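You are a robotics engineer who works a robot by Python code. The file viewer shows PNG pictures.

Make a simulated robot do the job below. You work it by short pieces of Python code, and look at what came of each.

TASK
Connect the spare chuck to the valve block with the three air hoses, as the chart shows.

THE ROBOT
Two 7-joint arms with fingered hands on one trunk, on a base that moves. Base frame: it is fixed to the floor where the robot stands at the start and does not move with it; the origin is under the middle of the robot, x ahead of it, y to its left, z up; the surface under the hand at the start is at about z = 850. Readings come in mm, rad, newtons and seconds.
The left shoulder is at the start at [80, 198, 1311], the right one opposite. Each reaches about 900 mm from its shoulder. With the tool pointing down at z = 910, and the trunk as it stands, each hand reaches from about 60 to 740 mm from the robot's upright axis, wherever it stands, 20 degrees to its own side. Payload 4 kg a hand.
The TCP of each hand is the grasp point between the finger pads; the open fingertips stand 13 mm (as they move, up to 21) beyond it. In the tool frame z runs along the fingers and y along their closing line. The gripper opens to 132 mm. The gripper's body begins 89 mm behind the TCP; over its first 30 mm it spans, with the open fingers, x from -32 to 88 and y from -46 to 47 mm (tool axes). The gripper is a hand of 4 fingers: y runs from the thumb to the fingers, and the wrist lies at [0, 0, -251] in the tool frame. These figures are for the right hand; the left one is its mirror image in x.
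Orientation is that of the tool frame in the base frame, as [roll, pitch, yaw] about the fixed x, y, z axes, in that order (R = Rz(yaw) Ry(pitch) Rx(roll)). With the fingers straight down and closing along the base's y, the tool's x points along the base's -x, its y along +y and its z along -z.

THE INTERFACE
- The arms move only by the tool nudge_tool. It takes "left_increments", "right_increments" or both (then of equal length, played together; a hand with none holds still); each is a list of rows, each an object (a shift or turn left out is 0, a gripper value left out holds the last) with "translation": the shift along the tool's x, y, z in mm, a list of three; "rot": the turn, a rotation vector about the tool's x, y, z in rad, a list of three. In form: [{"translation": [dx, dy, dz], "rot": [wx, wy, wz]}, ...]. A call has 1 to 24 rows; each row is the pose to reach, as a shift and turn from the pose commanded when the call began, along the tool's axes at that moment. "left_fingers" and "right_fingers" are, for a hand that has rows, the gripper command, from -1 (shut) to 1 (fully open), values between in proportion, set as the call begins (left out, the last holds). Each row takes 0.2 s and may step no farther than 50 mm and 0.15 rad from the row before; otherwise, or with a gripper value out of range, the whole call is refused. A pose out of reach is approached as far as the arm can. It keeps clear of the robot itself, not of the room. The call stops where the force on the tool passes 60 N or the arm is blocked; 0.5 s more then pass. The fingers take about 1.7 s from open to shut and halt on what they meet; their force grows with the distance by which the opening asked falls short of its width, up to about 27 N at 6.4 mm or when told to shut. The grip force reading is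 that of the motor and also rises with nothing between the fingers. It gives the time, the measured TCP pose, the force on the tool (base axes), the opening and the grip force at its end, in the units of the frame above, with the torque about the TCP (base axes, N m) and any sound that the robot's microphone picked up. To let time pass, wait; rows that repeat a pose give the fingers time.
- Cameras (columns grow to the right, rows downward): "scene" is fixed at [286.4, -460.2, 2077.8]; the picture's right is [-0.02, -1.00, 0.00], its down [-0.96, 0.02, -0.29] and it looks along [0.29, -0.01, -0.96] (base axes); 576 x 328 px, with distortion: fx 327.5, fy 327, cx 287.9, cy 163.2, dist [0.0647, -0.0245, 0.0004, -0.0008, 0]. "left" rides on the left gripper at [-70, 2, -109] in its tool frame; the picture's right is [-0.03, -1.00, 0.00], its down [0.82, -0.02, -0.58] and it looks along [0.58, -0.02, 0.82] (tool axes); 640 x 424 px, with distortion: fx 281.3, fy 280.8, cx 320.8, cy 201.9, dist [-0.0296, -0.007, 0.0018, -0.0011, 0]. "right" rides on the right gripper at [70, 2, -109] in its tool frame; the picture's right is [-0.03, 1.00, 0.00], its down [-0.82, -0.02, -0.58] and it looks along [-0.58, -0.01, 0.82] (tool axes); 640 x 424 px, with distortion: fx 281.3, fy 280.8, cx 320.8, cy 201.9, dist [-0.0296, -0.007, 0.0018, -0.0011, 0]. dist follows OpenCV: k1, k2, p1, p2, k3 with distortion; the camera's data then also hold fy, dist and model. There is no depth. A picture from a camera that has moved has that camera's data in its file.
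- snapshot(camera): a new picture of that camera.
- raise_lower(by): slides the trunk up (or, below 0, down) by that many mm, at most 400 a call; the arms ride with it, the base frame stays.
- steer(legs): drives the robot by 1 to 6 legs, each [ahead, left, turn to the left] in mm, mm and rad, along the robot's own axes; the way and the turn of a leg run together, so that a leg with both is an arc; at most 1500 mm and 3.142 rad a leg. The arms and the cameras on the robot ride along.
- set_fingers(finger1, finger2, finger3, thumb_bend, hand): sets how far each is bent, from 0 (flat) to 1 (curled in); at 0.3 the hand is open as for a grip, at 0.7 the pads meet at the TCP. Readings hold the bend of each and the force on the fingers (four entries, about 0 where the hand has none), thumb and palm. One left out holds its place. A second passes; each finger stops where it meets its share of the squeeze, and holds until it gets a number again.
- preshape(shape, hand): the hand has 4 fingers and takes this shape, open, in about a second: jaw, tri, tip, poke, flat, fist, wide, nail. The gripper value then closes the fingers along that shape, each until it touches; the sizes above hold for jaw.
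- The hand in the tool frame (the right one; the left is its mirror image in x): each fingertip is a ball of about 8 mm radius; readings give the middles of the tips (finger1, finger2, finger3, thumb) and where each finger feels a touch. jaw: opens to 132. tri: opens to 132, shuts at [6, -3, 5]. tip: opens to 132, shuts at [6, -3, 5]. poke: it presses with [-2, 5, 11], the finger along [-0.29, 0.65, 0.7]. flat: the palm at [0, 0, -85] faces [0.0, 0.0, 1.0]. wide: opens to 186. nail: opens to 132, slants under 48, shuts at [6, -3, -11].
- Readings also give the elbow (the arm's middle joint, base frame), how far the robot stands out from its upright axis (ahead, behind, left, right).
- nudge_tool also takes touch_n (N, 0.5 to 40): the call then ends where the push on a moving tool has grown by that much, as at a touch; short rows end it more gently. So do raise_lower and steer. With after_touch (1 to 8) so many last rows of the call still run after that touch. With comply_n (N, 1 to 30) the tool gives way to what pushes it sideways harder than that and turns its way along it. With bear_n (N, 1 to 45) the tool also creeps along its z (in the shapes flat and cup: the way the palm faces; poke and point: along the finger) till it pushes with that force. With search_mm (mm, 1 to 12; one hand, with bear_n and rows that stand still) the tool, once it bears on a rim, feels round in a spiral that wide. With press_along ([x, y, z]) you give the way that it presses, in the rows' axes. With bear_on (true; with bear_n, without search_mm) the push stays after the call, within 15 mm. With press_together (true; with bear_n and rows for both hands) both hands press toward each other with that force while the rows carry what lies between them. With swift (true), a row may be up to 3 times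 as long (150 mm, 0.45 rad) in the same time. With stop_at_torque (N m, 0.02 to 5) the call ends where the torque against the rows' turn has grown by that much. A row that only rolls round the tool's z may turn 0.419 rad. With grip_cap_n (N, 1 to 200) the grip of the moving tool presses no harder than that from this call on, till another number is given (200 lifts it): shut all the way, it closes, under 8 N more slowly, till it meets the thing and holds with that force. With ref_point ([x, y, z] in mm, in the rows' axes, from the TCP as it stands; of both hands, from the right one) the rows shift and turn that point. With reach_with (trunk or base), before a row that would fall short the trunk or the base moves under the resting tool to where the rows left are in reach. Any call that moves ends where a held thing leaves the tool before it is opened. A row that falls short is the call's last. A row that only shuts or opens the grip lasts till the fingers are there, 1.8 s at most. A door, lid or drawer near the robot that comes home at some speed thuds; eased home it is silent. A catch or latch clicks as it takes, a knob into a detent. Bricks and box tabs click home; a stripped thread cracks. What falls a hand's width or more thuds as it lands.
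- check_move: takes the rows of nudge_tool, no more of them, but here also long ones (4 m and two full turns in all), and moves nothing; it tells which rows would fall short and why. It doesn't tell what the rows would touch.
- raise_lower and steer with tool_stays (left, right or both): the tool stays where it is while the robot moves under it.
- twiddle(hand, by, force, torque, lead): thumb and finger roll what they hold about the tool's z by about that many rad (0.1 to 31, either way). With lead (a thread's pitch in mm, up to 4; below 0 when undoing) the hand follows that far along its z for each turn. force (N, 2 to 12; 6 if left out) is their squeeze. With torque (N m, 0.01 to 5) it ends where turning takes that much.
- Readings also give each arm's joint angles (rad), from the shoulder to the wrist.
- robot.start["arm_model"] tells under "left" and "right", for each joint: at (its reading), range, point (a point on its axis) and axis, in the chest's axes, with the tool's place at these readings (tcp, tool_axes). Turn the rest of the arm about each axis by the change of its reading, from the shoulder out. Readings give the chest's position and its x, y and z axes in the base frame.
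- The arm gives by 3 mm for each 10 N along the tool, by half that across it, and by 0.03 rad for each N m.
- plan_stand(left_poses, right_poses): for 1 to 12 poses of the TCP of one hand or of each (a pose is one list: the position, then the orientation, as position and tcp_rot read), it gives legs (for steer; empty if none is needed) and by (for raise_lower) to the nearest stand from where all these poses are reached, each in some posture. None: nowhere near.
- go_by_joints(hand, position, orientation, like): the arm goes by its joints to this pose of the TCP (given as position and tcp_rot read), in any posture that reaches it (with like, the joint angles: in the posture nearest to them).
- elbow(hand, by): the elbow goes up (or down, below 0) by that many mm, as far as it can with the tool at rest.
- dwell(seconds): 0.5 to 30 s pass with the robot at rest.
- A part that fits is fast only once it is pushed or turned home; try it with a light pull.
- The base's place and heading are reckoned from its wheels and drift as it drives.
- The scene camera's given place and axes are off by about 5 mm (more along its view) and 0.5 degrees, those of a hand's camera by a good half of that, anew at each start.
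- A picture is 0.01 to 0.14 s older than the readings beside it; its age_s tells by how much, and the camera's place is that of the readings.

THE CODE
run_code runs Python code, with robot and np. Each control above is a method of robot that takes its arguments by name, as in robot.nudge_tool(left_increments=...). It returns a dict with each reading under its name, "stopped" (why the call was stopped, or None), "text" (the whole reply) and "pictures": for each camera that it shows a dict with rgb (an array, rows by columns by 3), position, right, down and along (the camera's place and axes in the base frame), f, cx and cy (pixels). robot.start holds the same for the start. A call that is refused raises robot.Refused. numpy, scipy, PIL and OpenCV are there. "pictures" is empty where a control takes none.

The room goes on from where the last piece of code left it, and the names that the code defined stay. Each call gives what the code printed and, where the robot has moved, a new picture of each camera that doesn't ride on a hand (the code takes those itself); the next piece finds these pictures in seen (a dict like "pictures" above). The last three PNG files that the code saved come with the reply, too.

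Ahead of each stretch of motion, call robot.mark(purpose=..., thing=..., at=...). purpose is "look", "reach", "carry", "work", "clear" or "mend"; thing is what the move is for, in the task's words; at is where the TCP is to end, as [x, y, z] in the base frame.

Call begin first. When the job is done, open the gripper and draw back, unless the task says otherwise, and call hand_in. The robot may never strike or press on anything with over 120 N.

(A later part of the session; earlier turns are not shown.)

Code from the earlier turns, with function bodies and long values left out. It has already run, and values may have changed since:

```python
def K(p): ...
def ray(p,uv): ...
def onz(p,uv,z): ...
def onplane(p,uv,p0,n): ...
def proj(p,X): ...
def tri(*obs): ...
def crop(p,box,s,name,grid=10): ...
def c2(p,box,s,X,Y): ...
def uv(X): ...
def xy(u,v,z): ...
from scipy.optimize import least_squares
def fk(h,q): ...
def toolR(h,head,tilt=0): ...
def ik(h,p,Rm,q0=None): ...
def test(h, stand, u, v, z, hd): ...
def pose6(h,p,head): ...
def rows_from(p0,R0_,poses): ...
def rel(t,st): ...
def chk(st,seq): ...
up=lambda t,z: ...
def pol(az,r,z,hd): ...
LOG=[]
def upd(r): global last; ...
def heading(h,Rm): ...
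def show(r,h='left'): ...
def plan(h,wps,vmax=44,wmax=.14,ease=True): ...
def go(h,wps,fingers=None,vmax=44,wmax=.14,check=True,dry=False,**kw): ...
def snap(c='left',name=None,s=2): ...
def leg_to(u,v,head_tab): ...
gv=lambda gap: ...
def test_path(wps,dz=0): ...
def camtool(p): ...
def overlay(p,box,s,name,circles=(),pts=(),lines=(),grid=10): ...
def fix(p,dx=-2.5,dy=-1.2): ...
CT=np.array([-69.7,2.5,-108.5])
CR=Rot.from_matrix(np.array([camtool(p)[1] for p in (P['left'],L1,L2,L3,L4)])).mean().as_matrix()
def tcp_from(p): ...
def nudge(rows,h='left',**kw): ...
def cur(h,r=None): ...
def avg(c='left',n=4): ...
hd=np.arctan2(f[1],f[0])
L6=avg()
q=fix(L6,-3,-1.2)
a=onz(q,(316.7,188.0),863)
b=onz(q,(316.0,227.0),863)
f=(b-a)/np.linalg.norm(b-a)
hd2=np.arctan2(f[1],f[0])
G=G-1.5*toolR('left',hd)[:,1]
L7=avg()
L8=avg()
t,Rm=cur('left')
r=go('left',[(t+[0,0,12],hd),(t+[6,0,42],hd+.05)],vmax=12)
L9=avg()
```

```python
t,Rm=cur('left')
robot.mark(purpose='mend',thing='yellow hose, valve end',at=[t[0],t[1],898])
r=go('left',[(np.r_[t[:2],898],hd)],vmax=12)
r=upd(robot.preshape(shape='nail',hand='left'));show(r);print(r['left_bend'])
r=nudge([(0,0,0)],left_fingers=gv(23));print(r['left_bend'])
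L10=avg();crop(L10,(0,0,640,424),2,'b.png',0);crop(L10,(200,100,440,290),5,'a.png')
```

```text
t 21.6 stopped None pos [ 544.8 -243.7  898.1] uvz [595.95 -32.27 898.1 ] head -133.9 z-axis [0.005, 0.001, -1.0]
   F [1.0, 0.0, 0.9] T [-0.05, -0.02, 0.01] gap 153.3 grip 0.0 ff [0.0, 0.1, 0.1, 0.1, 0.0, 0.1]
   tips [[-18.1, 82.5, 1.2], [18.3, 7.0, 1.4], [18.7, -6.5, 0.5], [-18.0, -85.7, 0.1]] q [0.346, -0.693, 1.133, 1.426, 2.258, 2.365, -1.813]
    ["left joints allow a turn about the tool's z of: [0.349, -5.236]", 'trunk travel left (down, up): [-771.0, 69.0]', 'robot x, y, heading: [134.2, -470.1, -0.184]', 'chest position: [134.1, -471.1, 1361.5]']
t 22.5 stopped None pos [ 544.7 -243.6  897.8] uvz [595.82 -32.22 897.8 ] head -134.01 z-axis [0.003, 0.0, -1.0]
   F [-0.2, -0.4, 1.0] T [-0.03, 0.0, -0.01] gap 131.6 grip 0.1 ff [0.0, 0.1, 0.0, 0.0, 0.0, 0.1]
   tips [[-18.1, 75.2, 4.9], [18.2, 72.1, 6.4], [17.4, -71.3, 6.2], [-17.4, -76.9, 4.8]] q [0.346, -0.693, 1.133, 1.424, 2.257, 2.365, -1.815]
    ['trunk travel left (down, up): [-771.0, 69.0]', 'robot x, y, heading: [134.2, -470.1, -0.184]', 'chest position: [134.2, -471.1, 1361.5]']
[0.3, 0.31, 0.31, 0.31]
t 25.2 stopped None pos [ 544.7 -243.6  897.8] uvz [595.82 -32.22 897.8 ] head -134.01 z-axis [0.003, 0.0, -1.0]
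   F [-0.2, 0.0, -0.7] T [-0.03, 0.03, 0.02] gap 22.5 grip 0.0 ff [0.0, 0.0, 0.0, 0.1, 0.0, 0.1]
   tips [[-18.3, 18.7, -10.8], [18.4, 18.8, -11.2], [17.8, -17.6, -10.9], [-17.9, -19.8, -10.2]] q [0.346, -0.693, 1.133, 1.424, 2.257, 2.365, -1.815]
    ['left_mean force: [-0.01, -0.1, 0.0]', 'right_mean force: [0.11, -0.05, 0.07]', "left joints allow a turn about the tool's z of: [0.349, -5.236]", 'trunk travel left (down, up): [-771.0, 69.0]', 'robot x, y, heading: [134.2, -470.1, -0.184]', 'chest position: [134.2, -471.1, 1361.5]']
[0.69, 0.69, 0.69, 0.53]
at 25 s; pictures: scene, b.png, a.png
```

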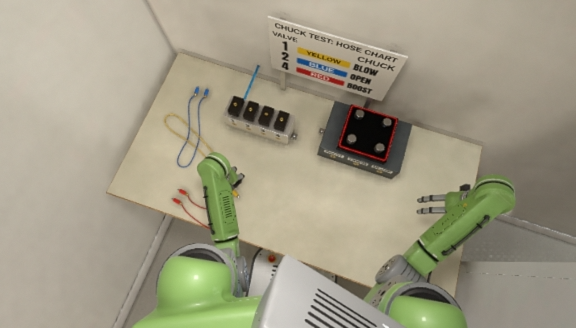

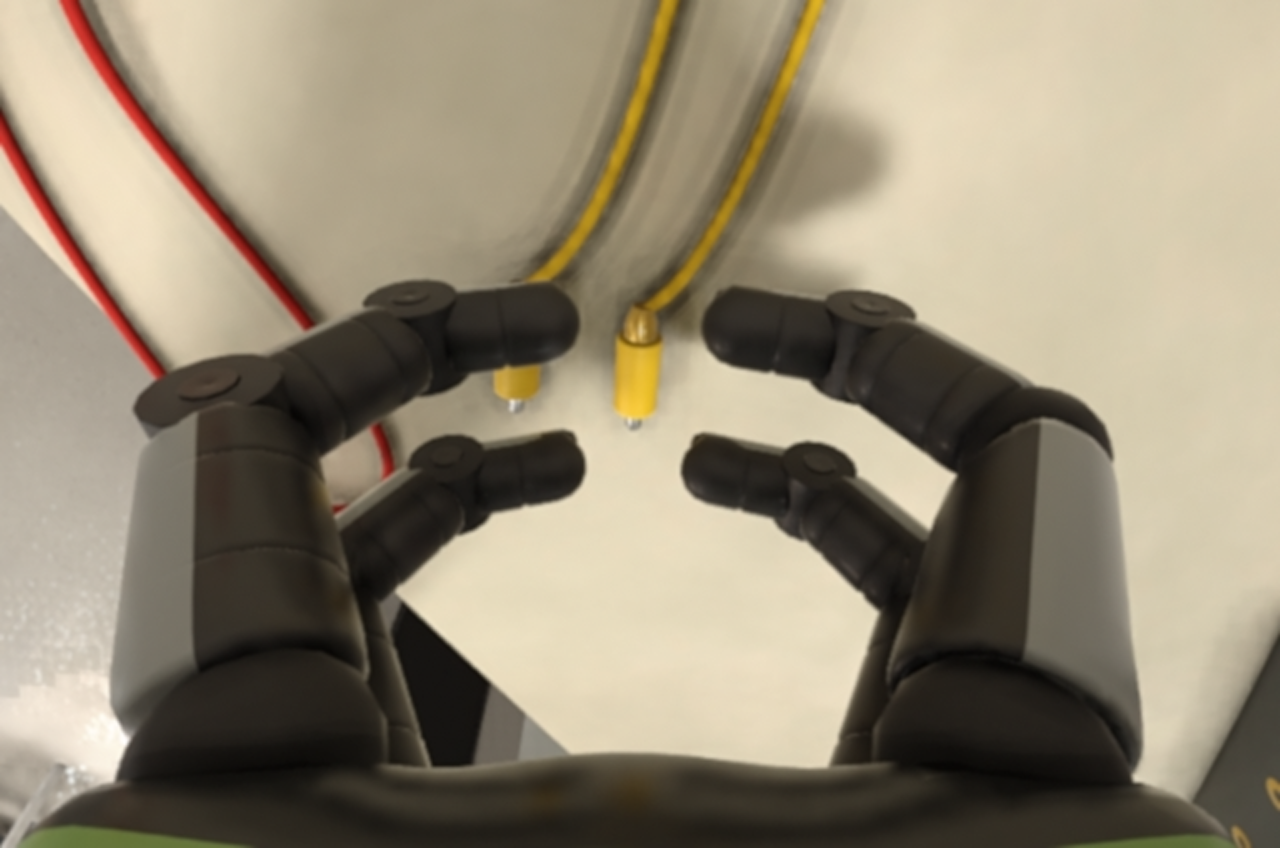

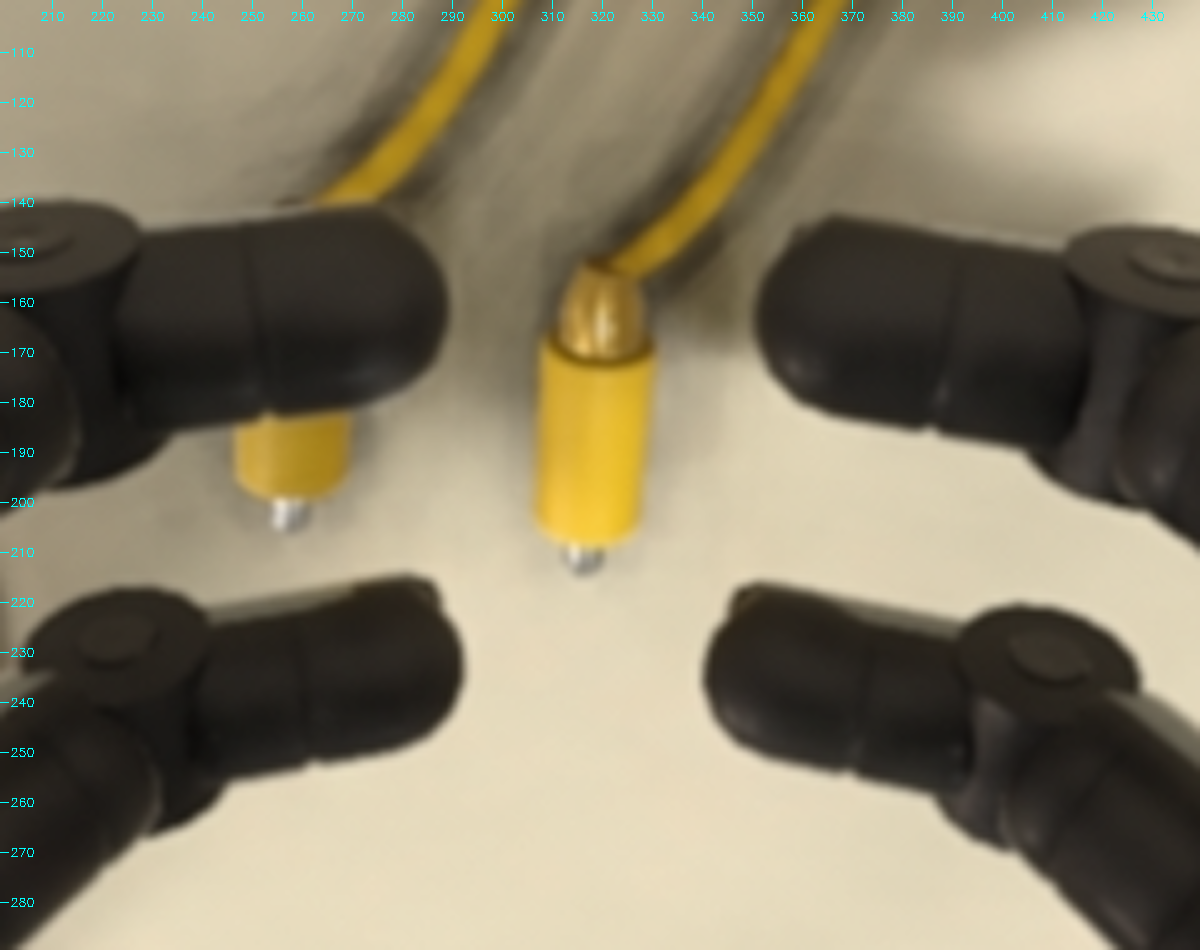

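```python
L10=avg(n=10)
def gam(p,g=.55):
    q=dict(p);q['rgb']=(255*(p['rgb']/255.)**g).astype(np.uint8);return q
crop(gam(L10),(250,205,385,262),11,'a.png',5);crop(gam(L10),(240,132,400,195),9,'b.png',5);crop(gam(L7),(255,185,380,245),11,'c.png',5)
print(LOG[-1]['text'])
```

```text
time: 25.2
left_position: [544.7, -243.6, 897.8]
left_tcp_rot: [-3.14, 0.002, -2.339]
left_wrist_force: [-0.2, 0.0, -0.7]
left_mean force: [-0.01, -0.1, 0.0]
left_wrist_torque: [-0.03, 0.03, 0.02]
left_finger_gap: 22.5
left_grasp_force: 0.0
left_shape: nail
left_bend: [0.69, 0.69, 0.69, 0.53]
left_finger forces: [0.0, 0.0, 0.0, 0.1, 0.0, 0.1]
left_fingertips: [[-18.3, 18.7, -10.8], [18.4, 18.8, -11.2], [17.8, -17.6, -10.9], [-17.9, -19.8, -10.2]]
left_joint angles: [0.346, -0.693, 1.133, 1.424, 2.257, 2.365, -1.815]
left_elbow: [246.8, -290.9, 1095.9]
right_position: [428.0, -948.9, 1035.7]
right_tcp_rot: [-3.142, 0.001, 2.958]
right_wrist_force: [-0.2, 0.3, -0.4]
right_mean force: [0.11, -0.05, 0.07]
right_wrist_torque: [0.0, 0.0, 0.03]
right_finger_gap: 131.9
right_grasp_force: 0.0
right_shape: jaw
right_bend: [0.3, 0.3, 0.3, 0.3]
right_finger forces: [0.1, 0.1, 0.0, 0.1, 0.0, 0.1]
right_fingertips: [[18.4, 73.4, 4.4], [-17.6, 74.4, 4.8], [-17.8, -73.8, 4.4], [17.8, -73.9, 5.2]]
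right_joint angles: [0.634, -0.539, 1.667, 0.927, 1.873, 2.833, -0.333]
right_elbow: [231.2, -737.9, 1179.1]
left joints allow a turn about the tool's z of: [0.349, -5.236]
trunk travel left (down, up): [-771.0, 69.0]
robot x, y, heading: [134.2, -470.1, -0.184]
stands out: [438.0, 275.0, 384.0, 499.0]
chest position: [134.2, -471.1, 1361.5]
chest axes: [[0.9834, -0.1817, -0.0011], [0.1817, 0.9834, 0.0003], [0.0011, -0.0005, 1.0]]
at 25 s; pictures: a.png, b.png, c.png
```

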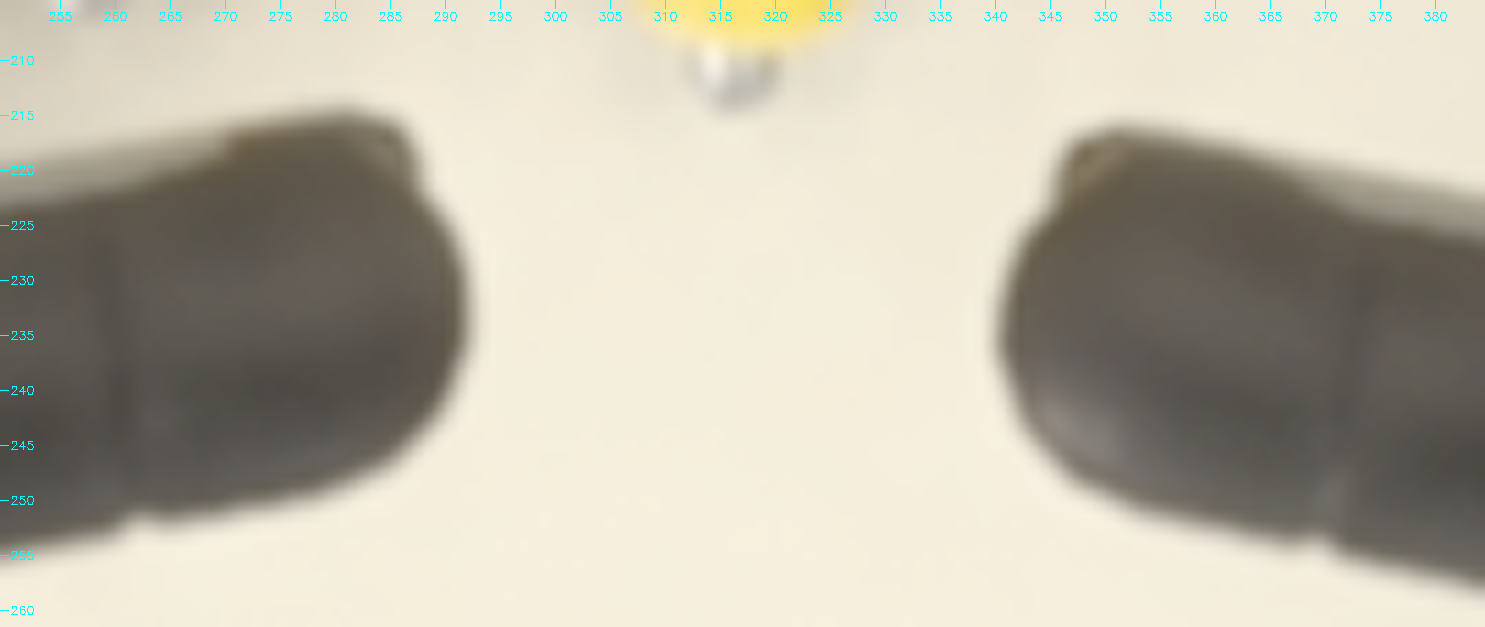

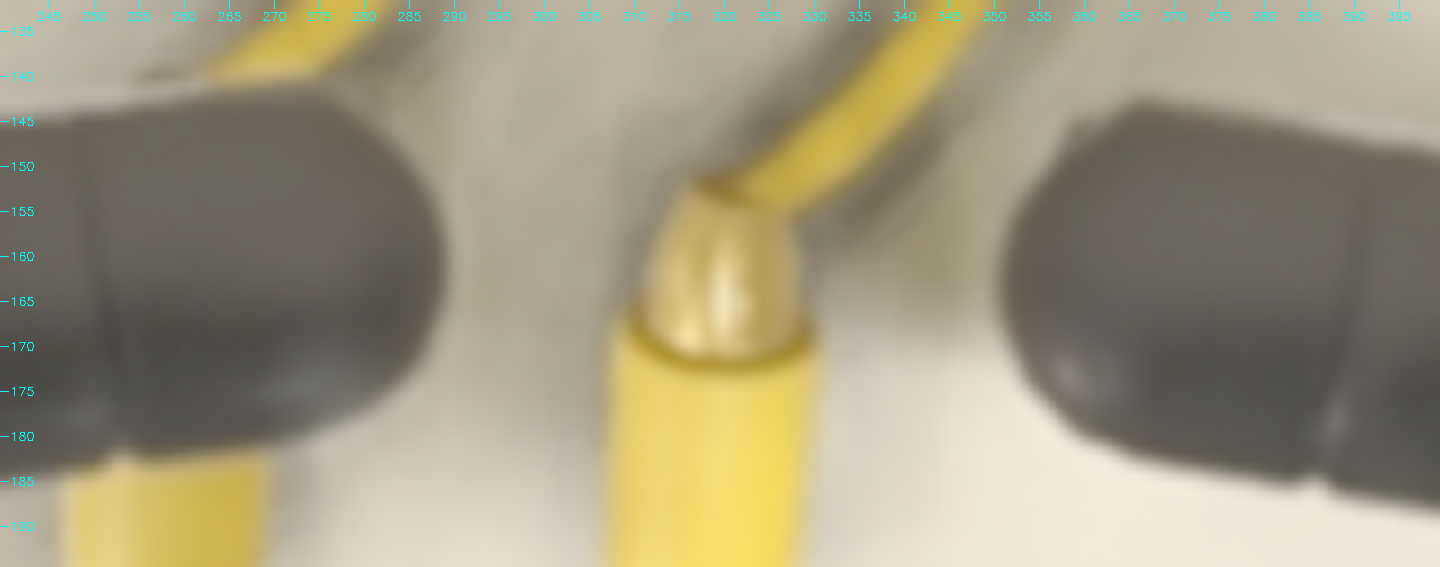

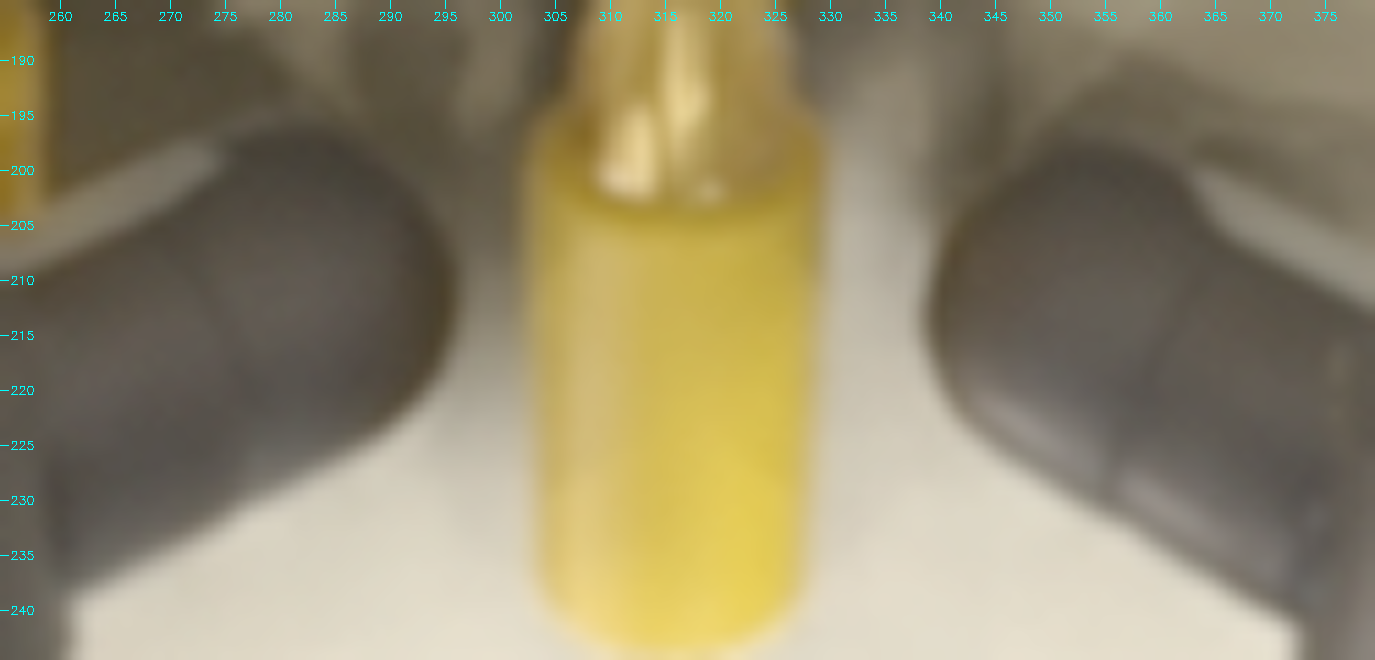

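```python
q=fix(L10,-3,-1.2);t,Rm=L10['tcp']
a=onz(q,(319.3,172.7),863.5);b=onz(q,(316.5,209.0),863.5);f=(b-a)/np.linalg.norm(b-a);hd2=np.arctan2(f[1],f[0])
G=(a+b)/2-f*(5.5+18);print(G,np.degrees(hd2),t,np.linalg.norm(a-b))
Y=toolR('left',hd)[:,1]
print('y2 front',(onz(q,(258,199.5),863.5)-G)@toolR('left',hd))
G0=G-1.5*Y
robot.mark(purpose='mend',thing='yellow hose, valve end',at=(np.r_[G0[:2],854]-22*Y).tolist())
r=go('left',[(np.r_[G0[:2],872],hd),(np.r_[G0[:2],858.5],hd),(np.r_[G0[:2],857]-8*Y,hd),(np.r_[G0[:2],854.5]-22*Y,hd)],vmax=5,touch_n=4)
L11=avg();print(L11['tcp'][0]);crop(L11,(200,100,440,290),5,'a.png')
```

```text
[ 544.51 -245.21  863.5 ] -136.18863624999054 [ 544.47 -243.87  897.67] 26.45987566483975
y2 front [30.33 37.71  0.  ]
t 28.3 stopped None pos [ 562.4 -261.6  854.2] uvz [618.79 -42.68 854.2 ] head -134.59 z-axis [0.001, 0.002, -1.0]
   F [0.5, 0.9, 0.8] T [-0.03, 0.0, -0.01] gap 22.2 grip 0.1 ff [0.0, 0.3, 0.1, 0.0, 0.0, 0.0]
   tips [[-18.3, 18.7, -10.8], [18.4, 18.8, -11.2], [17.6, -19.3, -11.2], [-17.9, -19.8, -10.2]] q [0.278, -0.569, 0.97, 1.37, 2.358, 2.211, -1.655]
    ["left joints allow a turn about the tool's z of: [1.396, -4.887]", 'trunk travel left (down, up): [-771.0, 69.0]', 'robot x, y, heading: [134.2, -470.1, -0.184]', 'chest position: [134.2, -471.1, 1361.5]']
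[ 562.44 -261.61  854.43]
at 28 s; pictures: scene, a.png
```

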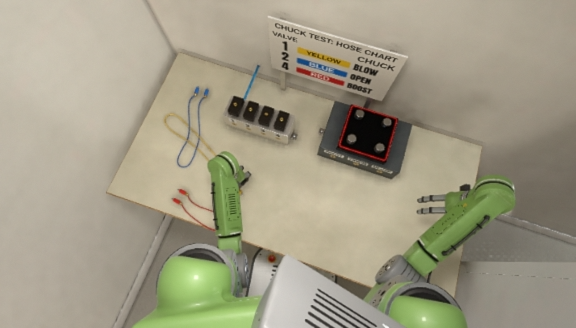

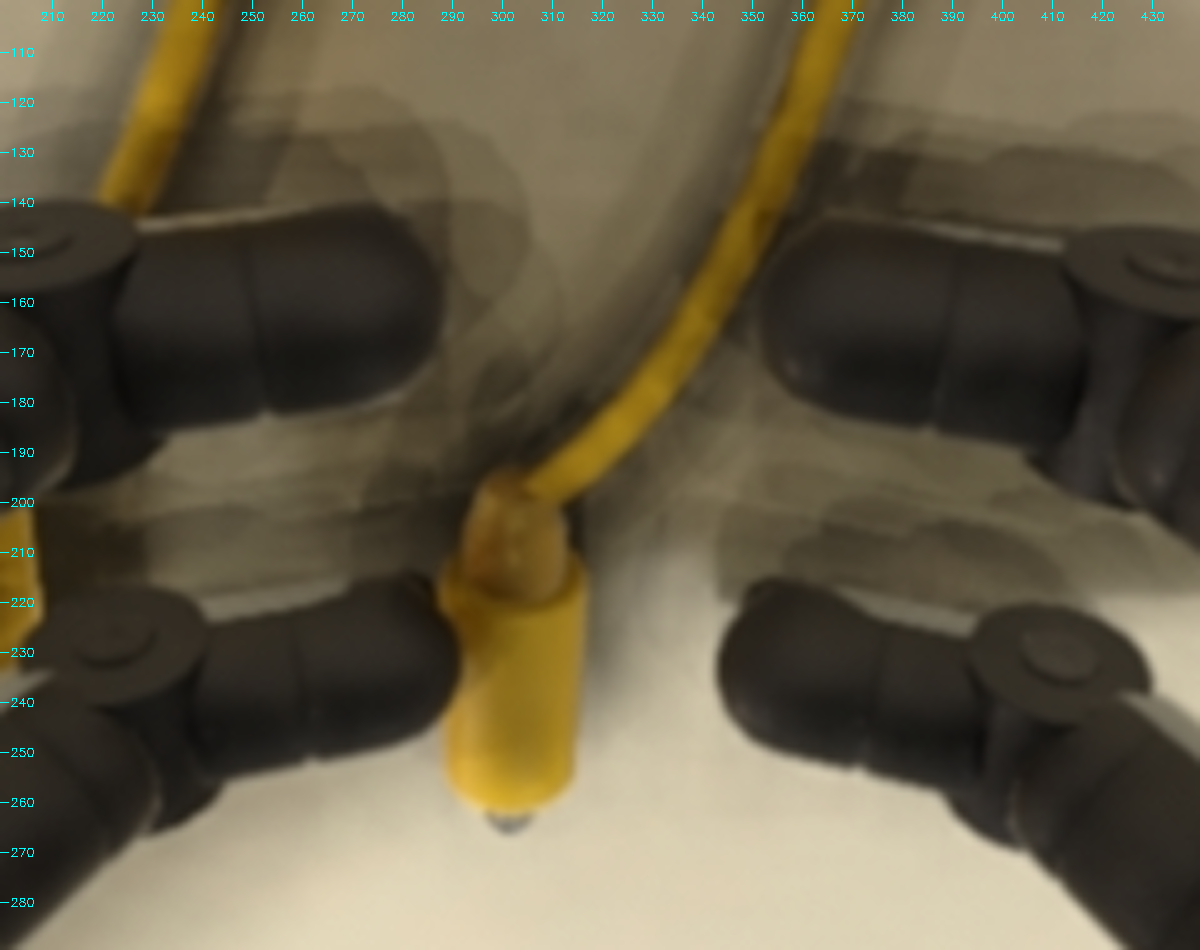

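```python
q=fix(L11,-3,-1.2);t,Rm=L11['tcp']
a=onz(q,(302.3,221.3),863.5);b=onz(q,(301.3,262.0),863.5);f=(b-a)/np.linalg.norm(b-a);hd2=np.arctan2(f[1],f[0])
Pp=(a+b)/2-f*5.5;print(Rm.T@(Pp-t),np.degrees(hd2),np.linalg.norm(a-b))
hd3=hd2-np.radians(12);Rn=toolR('left',hd3)
G=Pp-18*Rn[:,0]-3*Rn[:,1]
print(G,'hose',[(Rn.T@(onz(q,k,852)-G)).round(1)[:2] for k in [(330,178),(343,158),(352,140),(360,120)]],'y2 hose',[(Rn.T@(onz(q,k,852)-G)).round(1)[:2] for k in [(224,140),(232,120)]],(Rn.T@(onz(q,(207,215),857)-G)).round(1))
r=go('left',[(np.r_[G[:2],853.5],hd3),(np.r_[G[:2],844],hd3)],vmax=2.5,wmax=.07,touch_n=3)
L12=avg();print(L12['tcp'][0]);crop(L12,(200,100,440,290),5,'a.png')
```

```text
[20.3   7.64 -9.1 ] -135.93234782259736 26.98238333621157
[ 559.61 -263.74  863.5 ] hose [array([-8.7, -3.4]), array([-19.9,  -6.1]), array([-28.9,  -7.2]), array([-37.9,  -7.5])] y2 hose [array([-15.1,  44.9]), array([-24.7,  42.4])] [23.4 48.8  6.5]
t 30.7 stopped stopped in row 9 (left hand): the force on the tool changed by as much as was asked; the commanded pose now lies on the row's line, as far along as the tool got pos [ 559.1 -263.5  848.2] uvz [616.39 -45.63 848.2 ] head -147.71 z-axis [-0.002, 0.003, -1.0]
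   F [0.1, -0.4, 1.6] T [-0.03, 0.0, -0.01] gap 22.7 grip 0.0 ff [0.1, 0.0, 0.9, 0.0, 0.8, 0.1]
   tips [[-18.3, 18.7, -10.8], [18.4, 18.8, -11.2], [17.6, -19.3, -11.2], [-18.8, -20.0, -11.1]] q [0.271, -0.586, 0.983, 1.351, 2.379, 2.173, -1.857]
    ['left_touch: [-, -, [19.4, -16.6, -2.3], [-19.3, -19.2, -2.6]]', "left joints allow a turn about the tool's z of: [1.222, -5.061]", 'trunk travel left (down, up): [-771.0, 69.0]', 'robot x, y, heading: [134.2, -470.1, -0.184]', 'chest position: [134.1, -471.3, 1361.5]', "stopped in row 9 (left hand): the force on the tool changed by as much as was asked; the commanded pose now lies on the row's line, as far along as the tool got"]
[ 559.11 -263.83  847.21]
at 31 s; pictures: scene, a.png
```

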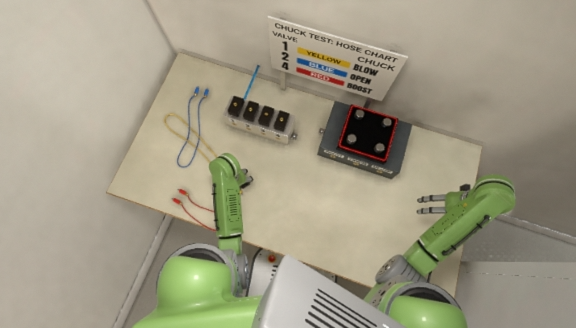

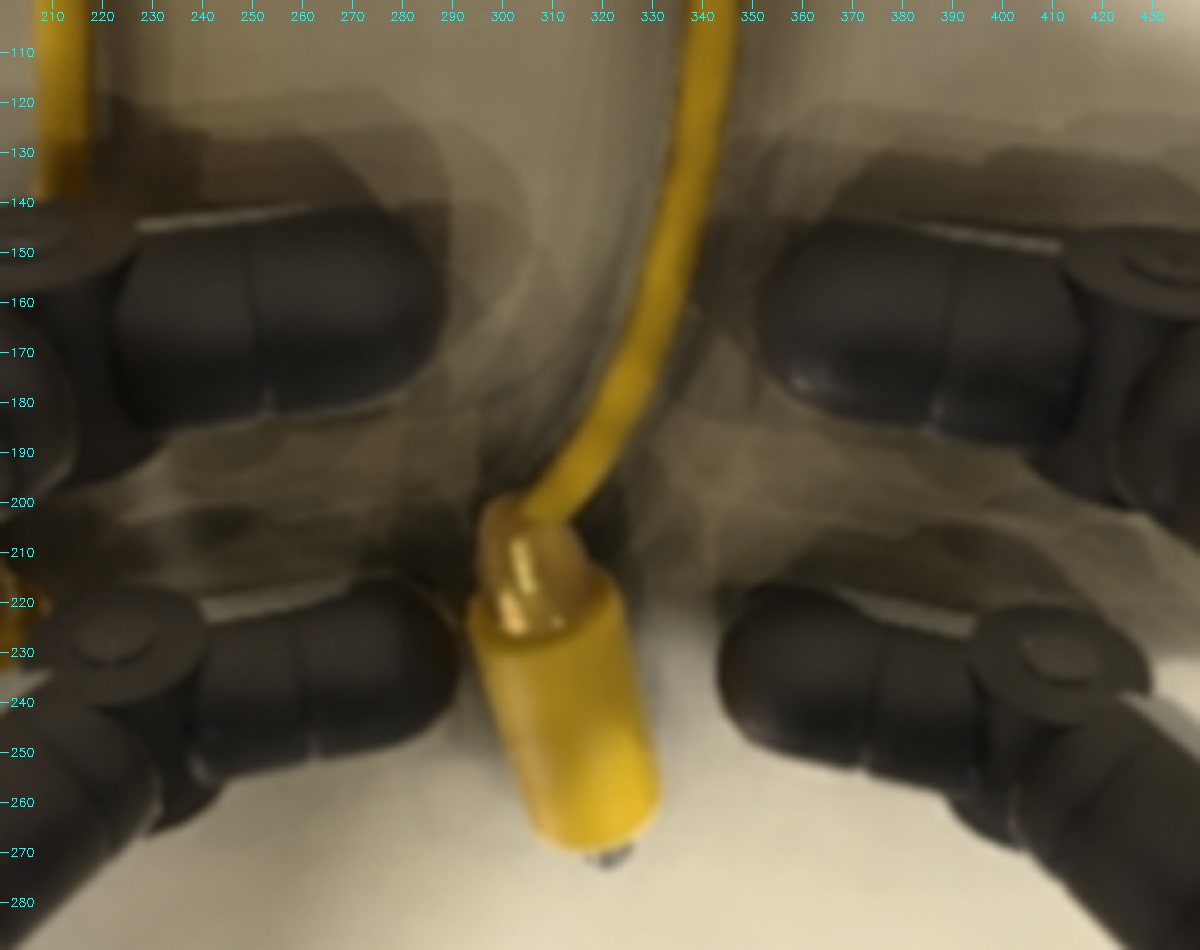

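```python
robot.mark(purpose='reach',thing='yellow hose, valve end',at=[559,-264,847])
r=nudge([(0,0,0)]*3,left_fingers=-1,grip_cap_n=5,bear_n=3);print(r['left_bend'])
L13=avg();print(L13['tcp'][0]);crop(L13,(240,130,400,290),6,'a.png')
```

```text
t 32.5 stopped None pos [ 559.1 -263.4  848.3] uvz [616.36 -45.54 848.3 ] head -147.77 z-axis [0.003, 0.003, -1.0]
   F [-0.2, 0.7, 2.5] T [0.04, -0.05, 0.0] gap 4.2 grip 5.3 ff [2.1, 4.3, 3.6, 0.1, 1.1, 0.0]
   tips [[-18.2, 4.5, -9.6], [18.1, 14.2, -10.7], [18.1, -13.3, -11.2], [-18.3, -8.9, -9.9]] q [0.272, -0.588, 0.981, 1.354, 2.384, 2.169, -1.855]
    ['left_mean force: [-0.38, -0.13, 3.9]', 'left_touch: [[-18.0, 4.6, -2.6], [16.8, 8.3, -10.9], [20.1, -7.2, -10.9], [-18.0, -8.3, -3.7]]', 'right_mean force: [-0.05, 0.32, 0.25]', "left joints allow a turn about the tool's z of: [1.222, -5.061]", 'trunk travel left (down, up): [-771.0, 69.0]', 'robot x, y, heading: [134.2, -470.1, -0.184]', 'chest position: [133.9, -471.2, 1361.5]']
[0.75, 0.72, 0.72, 0.6]
[ 557.28 -263.98  847.1 ]
at 33 s; pictures: scene, a.png
```

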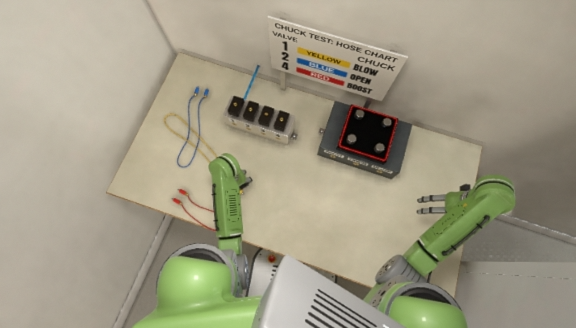

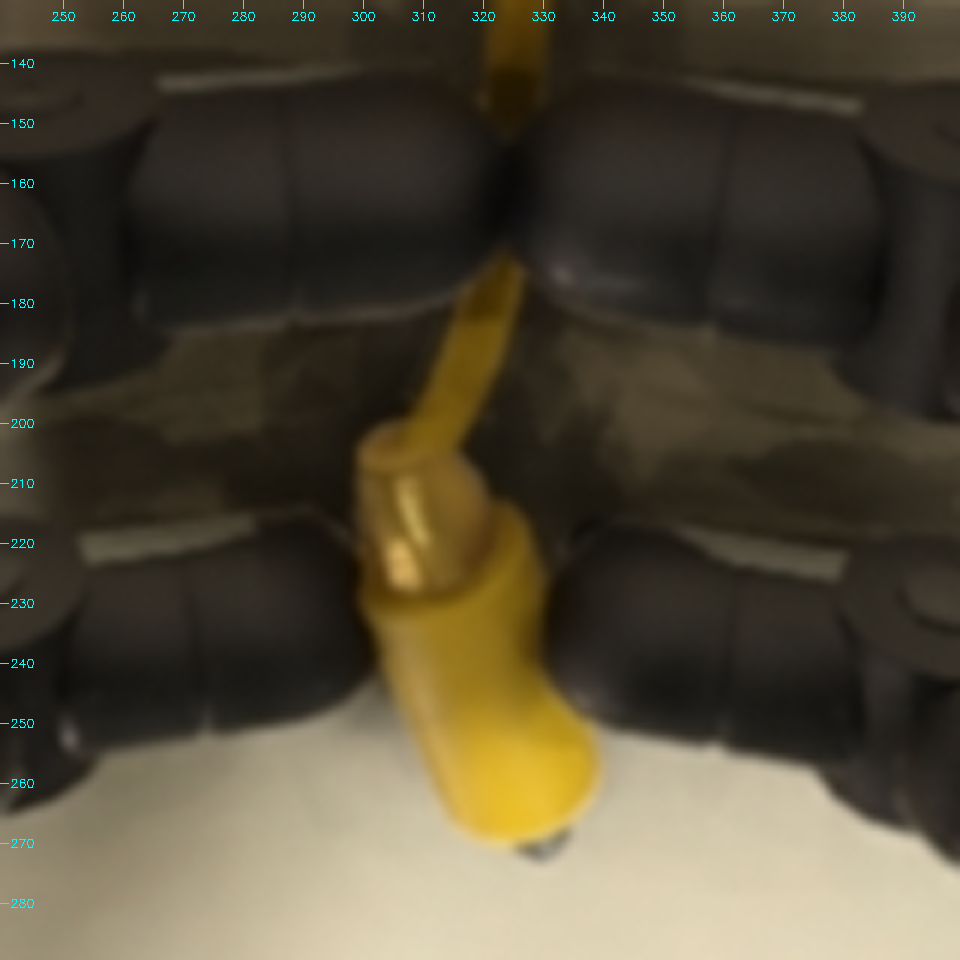

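```python
robot.mark(purpose='carry',thing='yellow hose, valve end',at=xy(818,44,882).tolist())
r=nudge([(0,0,-8*i) for i in range(1,6)]);print(r['left_bend'])
L14=avg();print(L14['tcp'][0]);crop(L14,(240,130,400,290),6,'a.png')
```

```text
t 34.0 stopped None pos [ 558.3 -263.9  885.8] uvz [615.79 -46.3  885.8 ] head -147.71 z-axis [0.0, -0.001, -1.0]
   F [0.5, -0.3, -0.1] T [0.0, 0.01, 0.01] gap 3.7 grip 5.4 ff [0.0, 4.2, 3.6, 0.0, 0.0, 0.0]
   tips [[-18.2, 4.5, -9.6], [18.1, 14.2, -10.7], [18.1, -13.3, -11.2], [-18.3, -8.9, -9.9]] q [0.272, -0.641, 1.105, 1.372, 2.292, 2.316, -1.95]
    ['left_touch: [-, [17.3, 8.2, -11.9], [19.4, -7.3, -10.4], -]', "left joints allow a turn about the tool's z of: [0.873, -5.411]", 'trunk travel left (down, up): [-771.0, 69.0]', 'robot x, y, heading: [134.2, -470.1, -0.184]', 'chest position: [134.3, -471.2, 1361.5]']
[0.75, 0.72, 0.72, 0.6]
[ 559.39 -264.06  885.58]
at 34 s; pictures: scene, a.png
```

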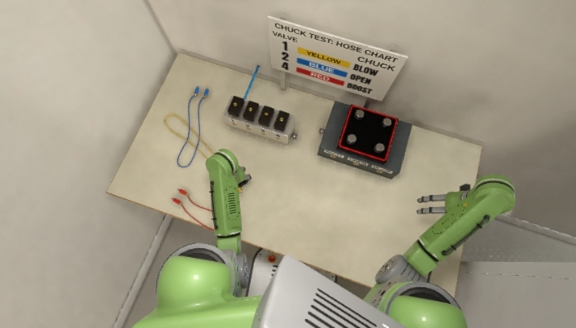

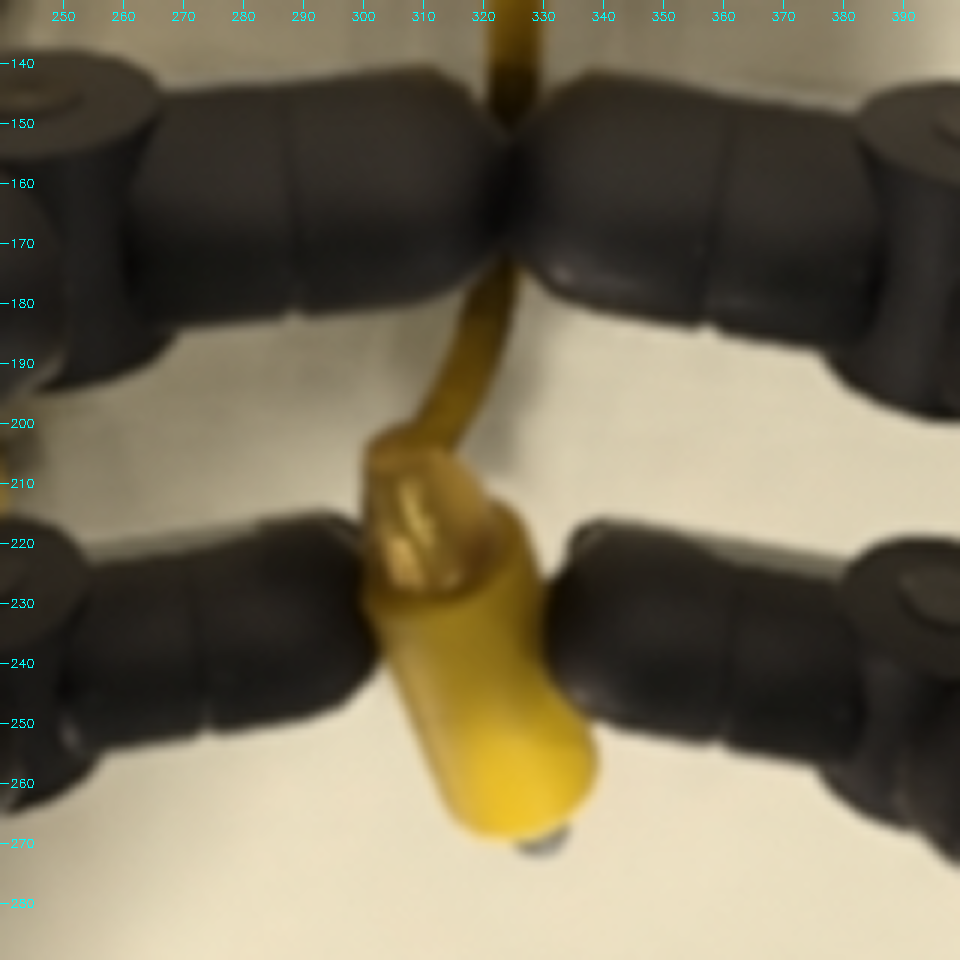

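```python
from scipy.ndimage import map_coordinates, gaussian_filter
DX,DY=-3.0,-1.2
def toolcam(p):
    q=fix(p,DX,DY);q['position']=CT.copy();q['right'],q['down'],q['along']=CR.T;return q
def plug_curves(c,ax,Rb,Lb,cam):
    """c: centre of front face, ax: unit axis toward pin. returns dict of 3D point arrays of visible edges"""
    ax=ax/np.linalg.norm(ax);out={}
    def fr(P0):
        w=cam-P0;w=w-(w@ax)*ax;d=np.linalg.norm(w);e1=w/d;return e1,np.cross(ax,e1),np.arccos(Rb/d)
    e1,e2,am=fr(c)
    th=np.linspace(-.8*am,.8*am,17)[:,None]
    out['front']=c+Rb*(np.cos(th)*e1+np.sin(th)*e2)
    th=np.linspace(-.6*am,.6*am,13)[:,None]
    out['rear']=c-Lb*ax+Rb*(np.cos(th)*e1+np.sin(th)*e2)
    s=np.linspace(2,Lb-2,16)[:,None]
    for k,sg in (('s1',1),('s2',-1)): out[k]=c-s*ax+Rb*(np.cos(am)*e1+sg*np.sin(am)*e2)
    return out
def edge_obs(p,curves,rng,occ):
    img=p['rgb'].astype(float);obs={}
    for k,X in curves.items():
        u=proj(p,X);tg=np.gradient(u,axis=0);n=np.c_[-tg[:,1],tg[:,0]];n/=np.linalg.norm(n,axis=1)[:,None]
        if k=='rear': n*=np.sign(n@(proj(p,curves['front'][8])[0]-u[6]))[:,None]
        ss=np.arange(-rng,rng+.01,.1);L=[]
        for i in range(len(u)):
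            if occ(u[i]): continue
            pts=u[i]+ss[:,None]*n[i]
            prof=np.array([map_coordinates(img[...,c],[pts[:,1],pts[:,0]],order=1) for c in range(3)])
            g=np.gradient(gaussian_filter(prof,(0,5),mode='nearest'),axis=1)
            m=g.sum(0) if k=='rear' else np.linalg.norm(g,axis=0)
            j=np.argmax(m)
            if 0<j<len(ss)-1 and m[j]>.35: L.append((i,pts[j],n[i]))
        obs[k]=L
    return obs
def fit_plug(p,model,x0,occ=lambda u:False,prior=lambda x:[],rngs=(3,2,1.5,1.5)):
    x=np.array(x0,float);cam=np.array(p['position'])
    for rng in rngs:
        obs=edge_obs(p,plug_curves(*model(x),cam),rng,occ)
        def res(x):
            cv=plug_curves(*model(x),cam);r=[]
            for k,L in obs.items():
                u=proj(p,cv[k]);r+=[(u[i]-q)@n for i,q,n in L]
            return np.r_[r,prior(x)]
        s=least_squares(res,x,loss='soft_l1',f_scale=.3);x=s.x
    return x,np.sqrt(np.mean(s.fun**2)),{k:len(v) for k,v in obs.items()}
def occ_tips(p):
    q=toolcam(p);segs=[]
    for tp in p['tips']:
        tp=np.array(tp);a=proj(q,tp)[0];b=proj(q,tp+[0,np.sign(tp[1])*20,-8])[0];segs.append((a,b,8*281/np.linalg.norm(tp-CT)+2.5))
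    def f(u):
        for a,b,r in segs:
            t=np.clip((u-a)@(b-a)/((b-a)@(b-a)),0,1)
            if np.linalg.norm(u-a-t*(b-a))<r: return True
        return False
    return f
ZT=850.
def fit_table(p,rear,front,Rb=None,Lb=None):
    q=fix(p,DX,DY);a=onz(q,rear,ZT+13.5);b=onz(q,front,ZT+13.5);h=np.arctan2(*(b-a)[1::-1])
    if Rb is None:
        model=lambda x:(np.array([x[0],x[1],ZT+x[3]]),np.array([np.cos(x[2]),np.sin(x[2]),0]),x[3],x[4]);x0=[b[0],b[1],h,6.75,26.5]
    else:
        model=lambda x:(np.array([x[0],x[1],ZT+Rb]),np.array([np.cos(x[2]),np.sin(x[2]),0]),Rb,Lb);x0=[b[0],b[1],h]
    return fit_plug(q,model,x0,occ_tips(p))+(model,)
for n,p,rear,front in [('L6',L6,(316.7,188),(316,227)),('L7',L7,(316,204.5),(315,245)),('L10',L10,(319.3,172.7),(316.5,209)),('L11',L11,(302.3,221.3),(301.3,262)),('L12',L12,(307,229),(318,270))]:
    x,e,c,m=fit_table(p,rear,front);print(n,x[:2],np.degrees(x[2]).round(1),x[3:],round(e,2),c)
```

```text
L6 [ 519.41 -269.64] -133.6 [ 6.82 25.72] 0.24 {'front': 17, 'rear': 13, 's1': 16, 's2': 16}
L7 [ 518.62 -269.92] -133.6 [ 6.83 25.8 ] 0.28 {'front': 17, 'rear': 13, 's1': 16, 's2': 16}
L10 [ 518.52 -270.48] -135.9 [ 6.78 25.58] 0.19 {'front': 17, 'rear': 13, 's1': 16, 's2': 16}
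L11 [ 528.87 -283.91] -137.2 [ 6.66 26.96] 0.42 {'front': 17, 'rear': 13, 's1': 2, 's2': 16}
L12 [ 529.04 -283.34] -135.2 [ 6.89 25.81] 0.3 {'front': 17, 'rear': 13, 's1': 11, 's2': 16}
at 34 s; pictures: none, as the robot has not moved
```

```python
RB,LB=6.8,25.75
def hand_model(x):
    ax=np.array([np.cos(x[2])*np.cos(x[3]),np.sin(x[2])*np.cos(x[3]),np.sin(x[3])])  # tool frame, pitch>0 nose down
    return np.array([18,x[0],x[1]])+x[4]*ax,ax,RB,LB
def fit_hand(p,x0=(0,-11,0,0,19),zs=.5,name=None,box=(270,185,370,290)):
    q=toolcam(p)
    x,e,c=fit_plug(q,hand_model,x0,occ_tips(p),prior=lambda x:[(x[1]+11)/zs*.3])
    cf,ax,_,_=hand_model(x)
    print('y,z',x[:2],'yaw',np.degrees(x[2]).round(1),'pitch',np.degrees(x[3]).round(1),'d',x[4].round(2),'rms',round(e,2),c,'tip',cf+9.5*ax)
    if name: overlay(q,box,10,name,lines=list(plug_curves(cf,ax,RB,LB,CT).values()),circles=[(cf+6.8*ax,2.8)],grid=10)
    return x
for zs in (.01,.5,100):
    x=fit_hand(L14,(0,-11,-.27,.1,19),zs,name='a.png')
x=fit_hand(L13,(0,-11,-.27,.1,19))
x,e,c,m=fit_table(L10,(319.3,172.7),(316.5,209),RB,LB);cf,ax,_,_=m(x)
overlay(fix(L10,DX,DY),(290,145,345,225),12,'b.png',lines=list(plug_curves(cf,ax,RB,LB,np.array(L10['position'])).values()),circles=[(cf+6.8*ax,2.8)])
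x,e,c,m=fit_table(L12,(307,229),(318,270),RB,LB);cf,ax,_,_=m(x)
overlay(fix(L12,DX,DY),(270,185,370,290),10,'c.png',lines=list(plug_curves(cf,ax,RB,LB,np.array(L12['position'])).values()),circles=[(cf+6.8*ax,2.8)])
```

```text
y,z [  0.61 -11.  ] yaw -16.6 pitch 1.6 d 17.39 rms 0.26 {'front': 17, 'rear': 10, 's1': 10, 's2': 3} tip [ 43.75  -7.08 -10.27]
y,z [  0.59 -11.08] yaw -16.6 pitch 1.6 d 17.3 rms 0.26 {'front': 17, 'rear': 10, 's1': 10, 's2': 3} tip [ 43.67  -7.08 -10.33]
y,z [  0.59 -11.03] yaw -16.6 pitch 1.6 d 17.36 rms 0.26 {'front': 17, 'rear': 10, 's1': 10, 's2': 3} tip [ 43.72  -7.09 -10.28]
y,z [  0.69 -11.41] yaw -17.0 pitch 1.2 d 17.01 rms 0.36 {'front': 17, 'rear': 10, 's1': 10, 's2': 3} tip [ 43.35  -7.04 -10.83]
at 34 s; pictures: a.png, b.png, c.png
```

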